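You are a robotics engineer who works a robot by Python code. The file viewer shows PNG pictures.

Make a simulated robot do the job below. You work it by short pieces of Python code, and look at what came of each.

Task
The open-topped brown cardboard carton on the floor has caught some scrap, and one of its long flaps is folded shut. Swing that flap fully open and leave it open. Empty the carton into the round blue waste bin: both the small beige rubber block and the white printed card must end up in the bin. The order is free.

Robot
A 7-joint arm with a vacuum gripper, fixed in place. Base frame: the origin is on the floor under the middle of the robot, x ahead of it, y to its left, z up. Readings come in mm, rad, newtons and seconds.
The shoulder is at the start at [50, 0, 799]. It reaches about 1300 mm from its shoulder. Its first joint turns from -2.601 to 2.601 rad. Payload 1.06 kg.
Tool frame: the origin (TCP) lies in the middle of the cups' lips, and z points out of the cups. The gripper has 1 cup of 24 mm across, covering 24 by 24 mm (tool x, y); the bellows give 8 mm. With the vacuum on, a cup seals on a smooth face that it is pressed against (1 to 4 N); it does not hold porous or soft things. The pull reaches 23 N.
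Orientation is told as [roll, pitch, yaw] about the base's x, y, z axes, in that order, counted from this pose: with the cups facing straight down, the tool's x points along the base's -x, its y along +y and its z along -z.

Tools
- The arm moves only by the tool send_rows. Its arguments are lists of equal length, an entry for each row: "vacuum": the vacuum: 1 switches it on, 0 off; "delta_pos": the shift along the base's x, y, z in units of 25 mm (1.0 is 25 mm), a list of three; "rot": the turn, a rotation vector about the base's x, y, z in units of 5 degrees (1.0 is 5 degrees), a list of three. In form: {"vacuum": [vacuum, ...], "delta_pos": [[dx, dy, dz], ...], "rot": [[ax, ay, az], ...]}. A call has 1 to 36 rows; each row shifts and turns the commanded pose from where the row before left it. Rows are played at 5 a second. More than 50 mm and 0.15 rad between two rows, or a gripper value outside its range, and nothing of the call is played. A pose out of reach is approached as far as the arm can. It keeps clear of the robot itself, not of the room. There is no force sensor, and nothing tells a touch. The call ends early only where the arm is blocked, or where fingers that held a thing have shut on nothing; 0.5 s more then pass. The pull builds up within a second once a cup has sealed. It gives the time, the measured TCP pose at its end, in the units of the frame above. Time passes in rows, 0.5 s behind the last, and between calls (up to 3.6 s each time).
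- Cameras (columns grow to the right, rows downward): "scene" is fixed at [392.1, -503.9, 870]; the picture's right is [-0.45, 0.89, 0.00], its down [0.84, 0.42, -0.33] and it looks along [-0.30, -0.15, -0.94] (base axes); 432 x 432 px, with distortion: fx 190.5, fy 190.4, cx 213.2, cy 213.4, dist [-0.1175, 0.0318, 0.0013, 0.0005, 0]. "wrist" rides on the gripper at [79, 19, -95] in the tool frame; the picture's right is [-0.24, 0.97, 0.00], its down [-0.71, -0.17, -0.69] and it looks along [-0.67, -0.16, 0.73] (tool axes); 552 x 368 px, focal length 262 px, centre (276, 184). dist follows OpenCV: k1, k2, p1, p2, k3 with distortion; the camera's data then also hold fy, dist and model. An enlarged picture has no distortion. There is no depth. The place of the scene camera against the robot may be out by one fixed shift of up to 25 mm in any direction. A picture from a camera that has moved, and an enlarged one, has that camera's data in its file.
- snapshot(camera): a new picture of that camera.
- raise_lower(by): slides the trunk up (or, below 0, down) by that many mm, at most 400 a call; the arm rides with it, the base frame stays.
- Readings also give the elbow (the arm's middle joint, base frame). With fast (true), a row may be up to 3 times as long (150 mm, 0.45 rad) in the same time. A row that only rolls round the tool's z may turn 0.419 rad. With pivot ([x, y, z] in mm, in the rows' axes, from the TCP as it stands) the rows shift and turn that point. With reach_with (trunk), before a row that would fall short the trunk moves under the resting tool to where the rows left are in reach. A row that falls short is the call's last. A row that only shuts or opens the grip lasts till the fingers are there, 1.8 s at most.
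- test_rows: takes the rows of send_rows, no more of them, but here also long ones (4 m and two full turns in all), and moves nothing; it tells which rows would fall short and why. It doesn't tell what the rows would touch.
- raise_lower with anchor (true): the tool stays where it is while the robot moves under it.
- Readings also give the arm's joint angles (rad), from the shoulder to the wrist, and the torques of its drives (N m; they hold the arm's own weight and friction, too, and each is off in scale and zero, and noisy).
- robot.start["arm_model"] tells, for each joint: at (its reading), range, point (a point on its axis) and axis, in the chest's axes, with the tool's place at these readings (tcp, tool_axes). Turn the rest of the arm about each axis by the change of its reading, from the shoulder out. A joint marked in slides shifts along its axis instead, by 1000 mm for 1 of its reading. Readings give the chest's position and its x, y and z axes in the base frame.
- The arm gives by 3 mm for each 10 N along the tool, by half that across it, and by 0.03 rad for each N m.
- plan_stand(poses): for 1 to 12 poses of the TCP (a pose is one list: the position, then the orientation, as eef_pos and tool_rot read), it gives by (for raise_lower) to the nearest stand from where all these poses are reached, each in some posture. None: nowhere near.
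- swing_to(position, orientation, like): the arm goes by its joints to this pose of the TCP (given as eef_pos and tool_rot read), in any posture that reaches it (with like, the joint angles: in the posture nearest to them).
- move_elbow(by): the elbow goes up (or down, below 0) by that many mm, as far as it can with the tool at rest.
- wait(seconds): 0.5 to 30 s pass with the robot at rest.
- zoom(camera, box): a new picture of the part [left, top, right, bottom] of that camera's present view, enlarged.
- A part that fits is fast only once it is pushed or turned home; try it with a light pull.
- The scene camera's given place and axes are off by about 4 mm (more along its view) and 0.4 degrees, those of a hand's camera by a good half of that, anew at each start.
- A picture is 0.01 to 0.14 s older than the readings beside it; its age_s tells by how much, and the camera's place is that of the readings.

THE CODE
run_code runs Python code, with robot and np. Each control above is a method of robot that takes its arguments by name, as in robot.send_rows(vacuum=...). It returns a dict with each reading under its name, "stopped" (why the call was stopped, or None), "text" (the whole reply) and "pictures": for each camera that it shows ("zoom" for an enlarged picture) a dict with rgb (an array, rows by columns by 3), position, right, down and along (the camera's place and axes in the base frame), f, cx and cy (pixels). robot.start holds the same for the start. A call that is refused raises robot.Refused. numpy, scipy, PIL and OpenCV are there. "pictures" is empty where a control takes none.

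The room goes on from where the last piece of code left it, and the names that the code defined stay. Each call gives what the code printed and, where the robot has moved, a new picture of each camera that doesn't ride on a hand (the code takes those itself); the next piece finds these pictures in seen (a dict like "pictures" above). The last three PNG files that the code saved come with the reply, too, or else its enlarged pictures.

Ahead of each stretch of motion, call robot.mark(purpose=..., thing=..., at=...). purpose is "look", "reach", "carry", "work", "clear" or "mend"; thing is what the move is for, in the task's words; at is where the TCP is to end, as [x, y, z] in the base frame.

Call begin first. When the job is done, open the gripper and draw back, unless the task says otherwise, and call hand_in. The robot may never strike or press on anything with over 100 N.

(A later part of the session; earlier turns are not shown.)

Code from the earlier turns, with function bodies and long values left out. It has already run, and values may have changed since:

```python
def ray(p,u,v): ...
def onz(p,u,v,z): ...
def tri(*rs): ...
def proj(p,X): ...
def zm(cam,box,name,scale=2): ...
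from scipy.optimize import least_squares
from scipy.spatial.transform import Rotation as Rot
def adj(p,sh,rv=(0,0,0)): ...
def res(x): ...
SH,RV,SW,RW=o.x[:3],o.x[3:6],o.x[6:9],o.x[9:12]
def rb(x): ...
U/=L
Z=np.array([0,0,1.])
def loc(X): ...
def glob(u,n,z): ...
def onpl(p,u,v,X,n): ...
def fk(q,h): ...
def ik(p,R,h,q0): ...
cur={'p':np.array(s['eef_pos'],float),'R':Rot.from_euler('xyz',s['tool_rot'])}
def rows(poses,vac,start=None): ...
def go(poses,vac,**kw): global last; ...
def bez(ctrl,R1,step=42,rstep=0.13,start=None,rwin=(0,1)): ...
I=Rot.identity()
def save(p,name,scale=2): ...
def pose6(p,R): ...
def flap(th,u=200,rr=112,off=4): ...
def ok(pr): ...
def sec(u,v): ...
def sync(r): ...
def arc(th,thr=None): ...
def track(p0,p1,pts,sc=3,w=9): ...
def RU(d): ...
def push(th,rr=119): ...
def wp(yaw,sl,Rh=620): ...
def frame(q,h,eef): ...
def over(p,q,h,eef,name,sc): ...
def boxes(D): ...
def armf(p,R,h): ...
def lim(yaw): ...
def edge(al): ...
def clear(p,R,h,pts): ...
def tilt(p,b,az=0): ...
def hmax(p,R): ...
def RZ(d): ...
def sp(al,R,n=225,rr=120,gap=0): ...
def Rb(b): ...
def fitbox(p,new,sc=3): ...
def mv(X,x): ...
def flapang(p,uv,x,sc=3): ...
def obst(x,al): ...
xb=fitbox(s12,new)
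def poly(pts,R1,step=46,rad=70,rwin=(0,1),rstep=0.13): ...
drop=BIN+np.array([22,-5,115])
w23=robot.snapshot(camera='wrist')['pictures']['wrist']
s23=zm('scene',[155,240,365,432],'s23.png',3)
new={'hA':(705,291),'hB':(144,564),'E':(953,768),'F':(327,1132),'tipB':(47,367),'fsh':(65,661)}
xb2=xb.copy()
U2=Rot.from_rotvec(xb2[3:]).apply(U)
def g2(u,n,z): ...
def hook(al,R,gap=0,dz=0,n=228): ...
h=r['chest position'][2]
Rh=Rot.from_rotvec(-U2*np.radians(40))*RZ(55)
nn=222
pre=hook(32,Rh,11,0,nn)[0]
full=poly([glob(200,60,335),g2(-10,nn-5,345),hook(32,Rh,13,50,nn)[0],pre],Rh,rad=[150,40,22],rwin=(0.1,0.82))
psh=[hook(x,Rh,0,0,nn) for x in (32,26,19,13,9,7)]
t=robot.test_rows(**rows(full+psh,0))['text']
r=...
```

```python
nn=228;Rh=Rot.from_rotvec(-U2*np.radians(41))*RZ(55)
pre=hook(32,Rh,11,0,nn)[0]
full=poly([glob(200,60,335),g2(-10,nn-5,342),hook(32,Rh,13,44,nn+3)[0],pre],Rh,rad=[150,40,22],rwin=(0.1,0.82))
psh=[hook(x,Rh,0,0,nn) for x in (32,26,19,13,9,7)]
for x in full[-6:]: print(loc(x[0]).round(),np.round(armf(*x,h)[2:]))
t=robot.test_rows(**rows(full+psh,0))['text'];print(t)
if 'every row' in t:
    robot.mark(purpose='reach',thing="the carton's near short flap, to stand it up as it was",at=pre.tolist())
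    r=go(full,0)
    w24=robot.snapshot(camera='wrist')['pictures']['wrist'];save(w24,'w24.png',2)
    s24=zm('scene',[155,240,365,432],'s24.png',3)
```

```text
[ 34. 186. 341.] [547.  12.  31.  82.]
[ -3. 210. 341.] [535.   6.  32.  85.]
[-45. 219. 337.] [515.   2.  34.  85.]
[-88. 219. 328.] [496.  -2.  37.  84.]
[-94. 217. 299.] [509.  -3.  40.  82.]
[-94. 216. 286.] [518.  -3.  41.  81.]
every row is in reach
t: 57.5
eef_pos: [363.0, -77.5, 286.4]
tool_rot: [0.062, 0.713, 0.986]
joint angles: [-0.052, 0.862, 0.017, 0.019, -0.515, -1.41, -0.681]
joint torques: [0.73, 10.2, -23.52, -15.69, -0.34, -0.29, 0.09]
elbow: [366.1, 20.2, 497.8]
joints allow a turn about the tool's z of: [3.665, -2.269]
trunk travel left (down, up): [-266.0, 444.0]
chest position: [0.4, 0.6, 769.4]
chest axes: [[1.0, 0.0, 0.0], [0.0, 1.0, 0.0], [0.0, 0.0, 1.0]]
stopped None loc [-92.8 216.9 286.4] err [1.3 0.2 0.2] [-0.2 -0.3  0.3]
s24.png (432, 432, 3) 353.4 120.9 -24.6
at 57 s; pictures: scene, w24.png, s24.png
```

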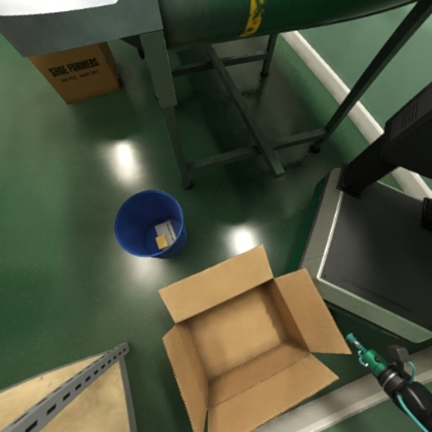

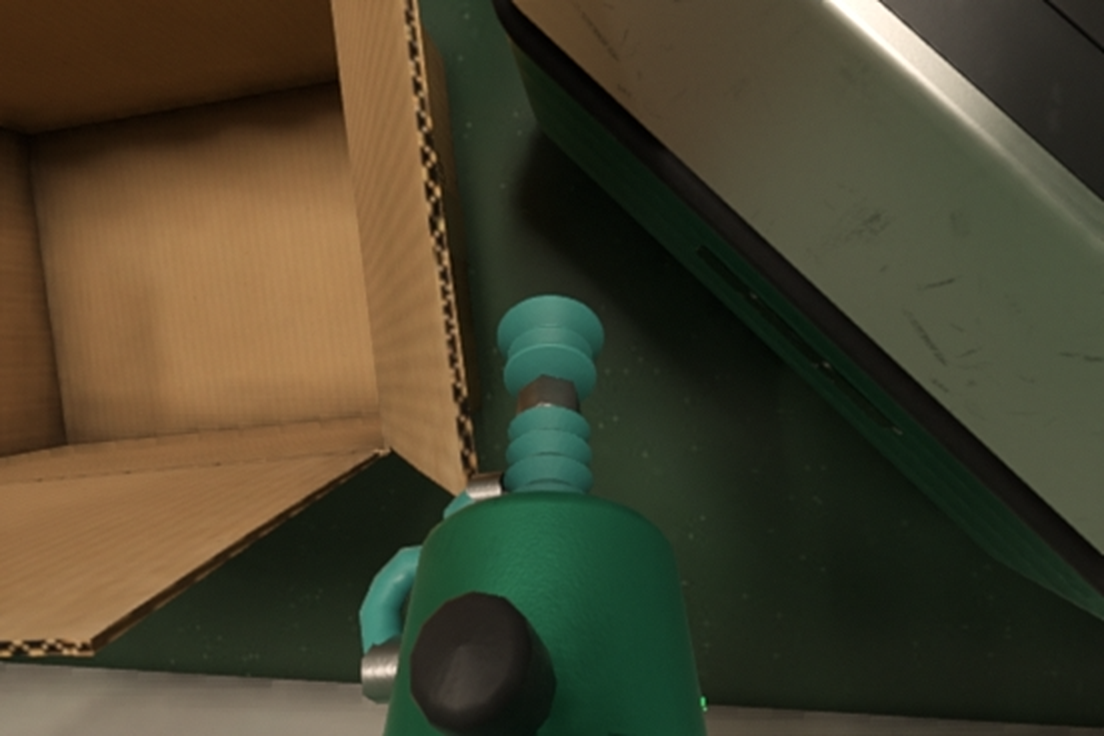

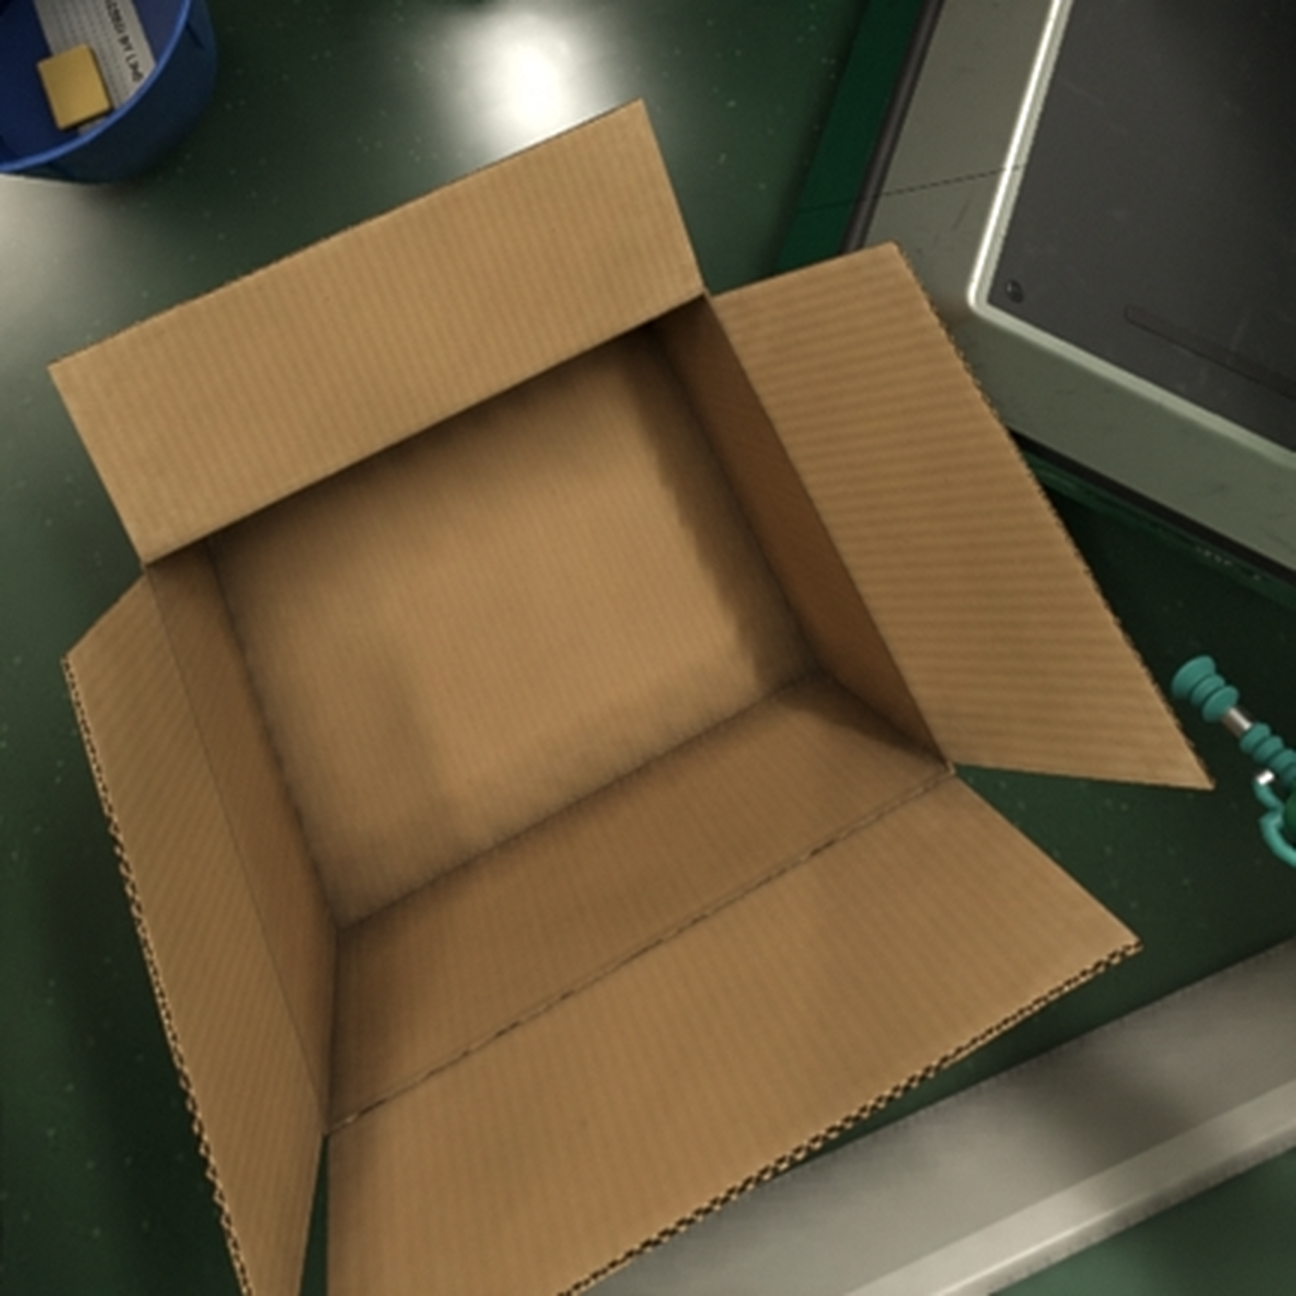

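```python
robot.mark(purpose='work',thing="the carton's near short flap, to stand it up as it was",at=psh[-1][0].tolist())
r=go(psh,0)
w25=robot.snapshot(camera='wrist')['pictures']['wrist'];save(w25,'w25.png',2)
s25=zm('scene',[155,240,365,432],'s25.png',3)
print(track(s24,s25,{'F':(327,1132),'tipB':(47,367),'fsh':(65,661),'tipA':(640,100)}))
```

```text
t: 59.0
eef_pos: [415.6, -121.0, 307.7]
tool_rot: [0.066, 0.71, 0.987]
joint angles: [0.052, 0.955, 0.033, 0.033, -0.562, -1.449, -0.803]
joint torques: [0.03, 12.08, -21.06, -14.05, -0.54, -0.27, 0.14]
elbow: [413.9, -19.3, 509.5]
joints allow a turn about the tool's z of: [3.665, -2.094]
trunk travel left (down, up): [-266.0, 444.0]
chest position: [0.4, 0.6, 769.3]
chest axes: [[1.0, 0.0, 0.0], [0.0, 1.0, 0.0], [0.0, 0.0, 1.0]]
stopped None loc [-24.8 223.3 307.7] err [ 2.3 -0.6  1.7] [ 0.  -0.2  0.2]
s25.png (432, 432, 3) 353.4 120.9 -24.6
{'F': [-0.02, -0.01], 'tipB': [0.02, 0.01], 'fsh': [0.0, 0.03], 'tipA': [-0.0, 0.0]}
at 59 s; pictures: scene, w25.png, s25.png
```

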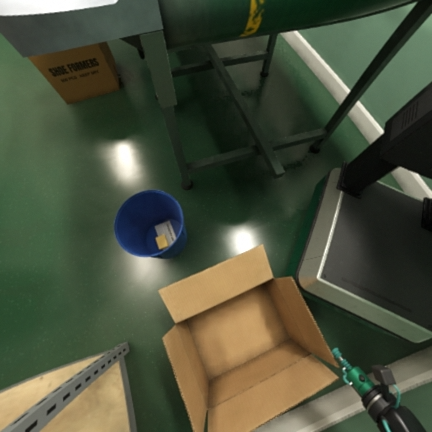

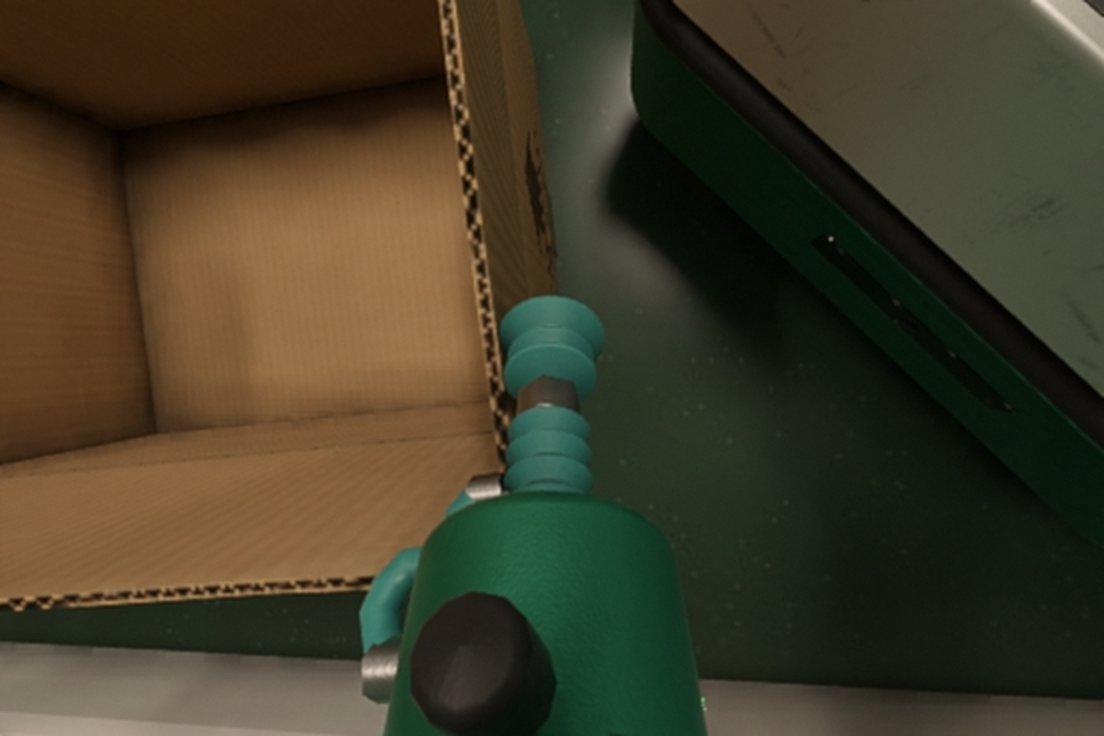

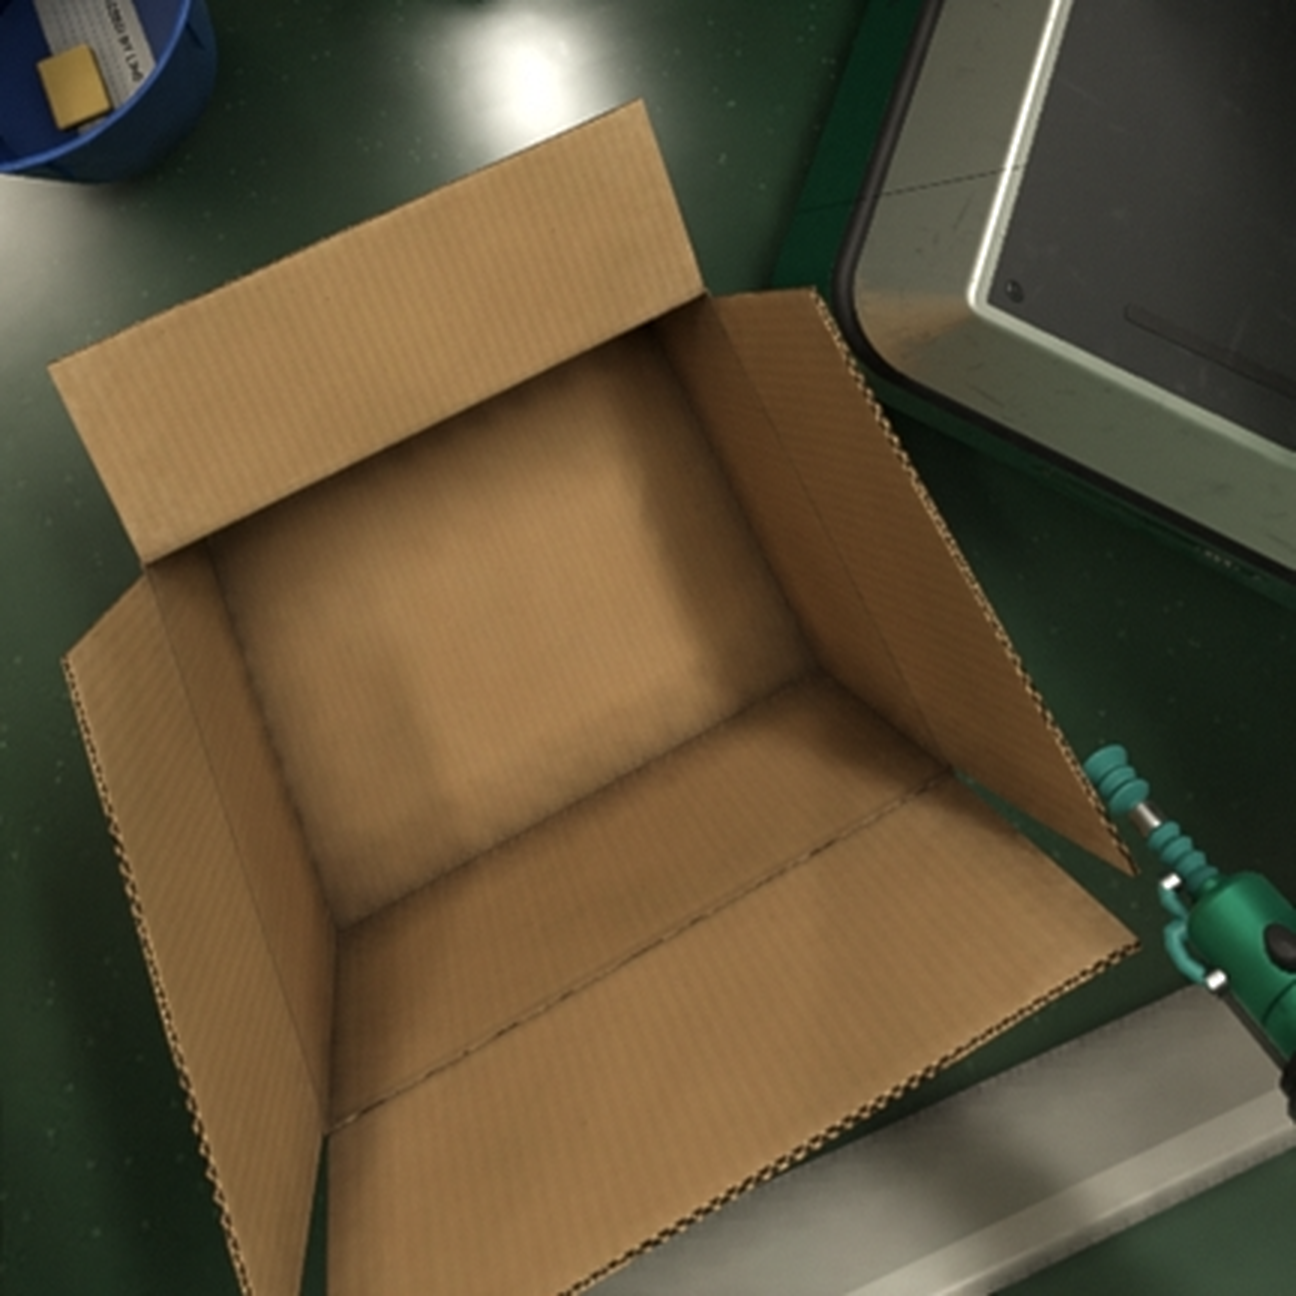

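```python
print('short flap',flapang(s25,(815,288),xb2),flapang(s25,(1136,874),xb2))
end=g2(10,240,440)
ps=bez([g2(-48,230,335),g2(-30,235,390),end],Rh,step=35)
for x in ps: print(loc(x[0]).round(),np.round(armf(*x,h)[2:]))
t=robot.test_rows(**rows(ps,0))['text'];print(t)
if 'every row' in t:
    robot.mark(purpose='clear',thing='the carton',at=end.tolist())
    r=go(ps,0)
s26=zm('scene',[155,240,365,432],'s26.png',2)
print(track(s25,s26,{'F':(327,1132),'tipB':(47,367),'fsh':(65,661),'tipA':(640,100),'ns':(815,288)}))
pa=adj(s26,SH,RV)
for uv,u0 in (((47,367),372),((640,100),2)):
    o=least_squares(lambda y:proj(pa,g2(y[1],-2+137*np.cos(y[0]),184+137*np.sin(y[0])))*3-uv,[2.6,u0]);print('long flap',np.degrees(o.x[0]),o.x[1])
s27=zm('scene',[105,180,195,270],'s27.png',2)
```

```text
short flap (np.float64(5.363969527644304), np.float64(4.40797252413297), np.float64(1.9514353872862326e-22)) (np.float64(5.246482456597497), np.float64(264.4977971121885), np.float64(6.462348535570529e-27))
[-33. 222. 319.] [535.   2.  35.  84.]
[-35. 225. 349.] [519.   2.  32.  87.]
[-27. 228. 377.] [511.   2.  29.  89.]
[-15. 232. 403.] [510.   3.  26.  91.]
[  1. 236. 428.] [513.   4.  22.  94.]
[  9. 238. 440.] [516.   5.  21.  95.]
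every row is in reach
t: 60.6
eef_pos: [450.2, -135.6, 441.9]
tool_rot: [0.066, 0.71, 0.988]
joint angles: [0.079, 1.21, 0.017, 0.017, -0.569, -1.649, -0.958]
joint torques: [-0.09, 12.84, -12.66, -8.56, -0.58, -0.37, 0.13]
elbow: [435.0, -31.7, 623.5]
joints allow a turn about the tool's z of: [3.84, -1.92]
trunk travel left (down, up): [-266.0, 444.0]
chest position: [0.4, 0.6, 769.3]
chest axes: [[1.0, 0.0, 0.0], [0.0, 1.0, 0.0], [0.0, 0.0, 1.0]]
stopped None loc [ 10.  237.4 441.9] err [ 0.3 -0.4  1.9] [ 0.  -0.2  0.3]
s26.png (432, 432, 3) 353.4 120.9 -24.6
{'F': [-0.02, -0.01], 'tipB': [-0.01, -0.01], 'fsh': [-0.01, -0.01], 'tipA': [0.0, -0.01], 'ns': [-0.08, 0.03]}
long flap 149.2515796610685 371.5266672645562
long flap 148.01341947785227 3.175961518130207
s27.png (432, 432, 3) 863.8 514.3 160.7
at 61 s; pictures: scene, s26.png, s27.png
```

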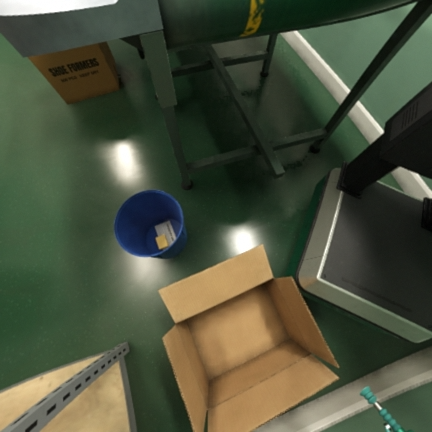

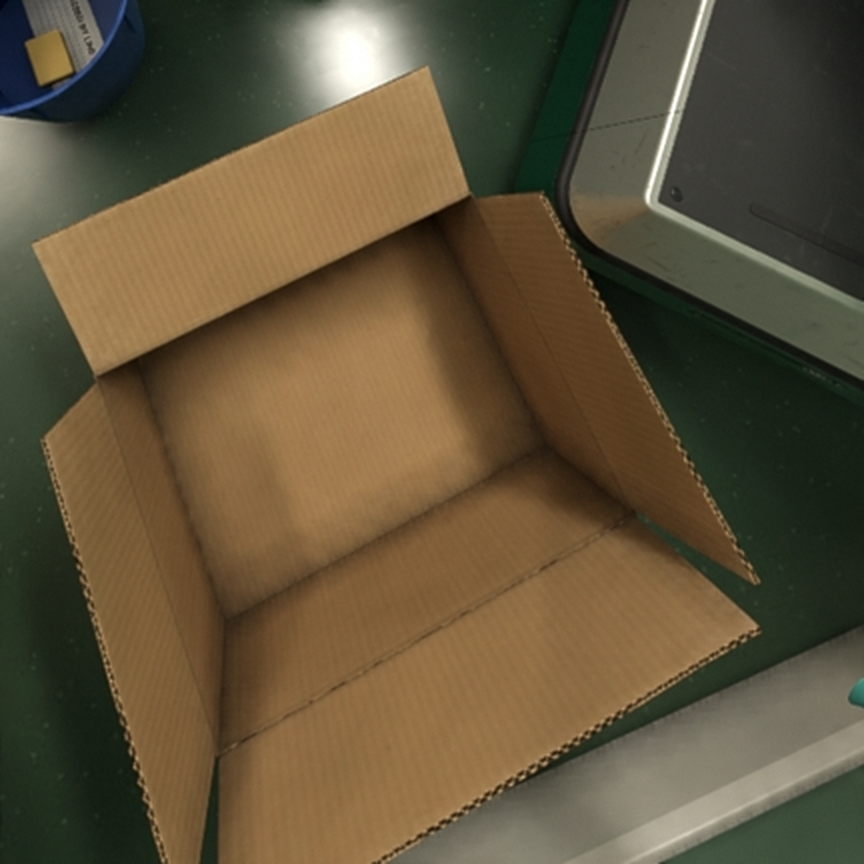

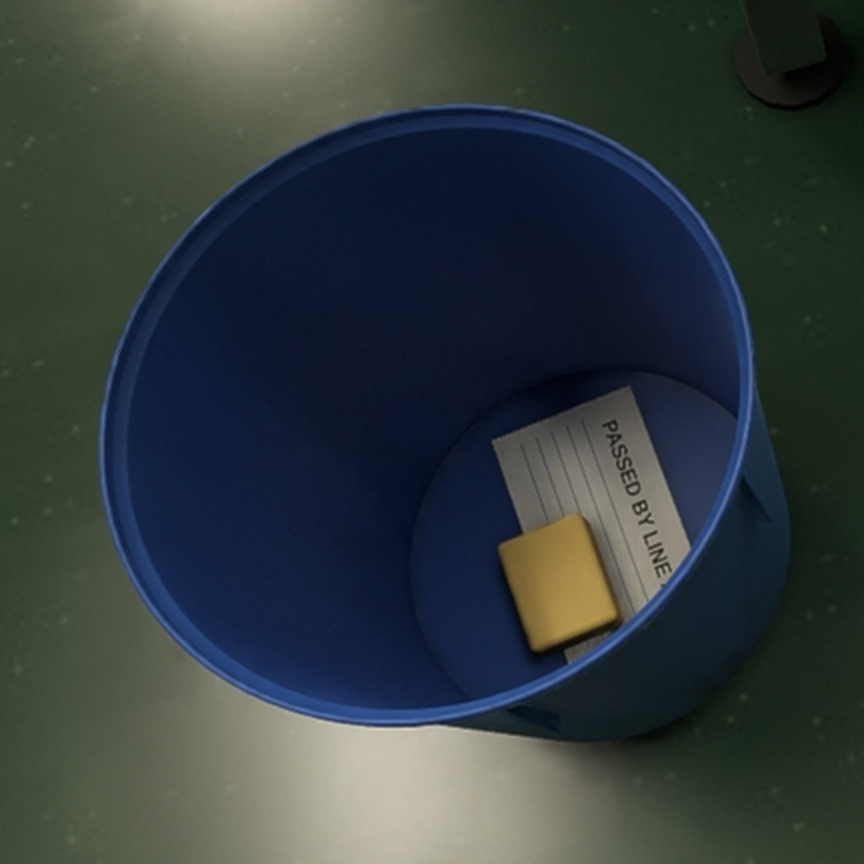

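Request:
hand_in()

```text
Handed in.
```

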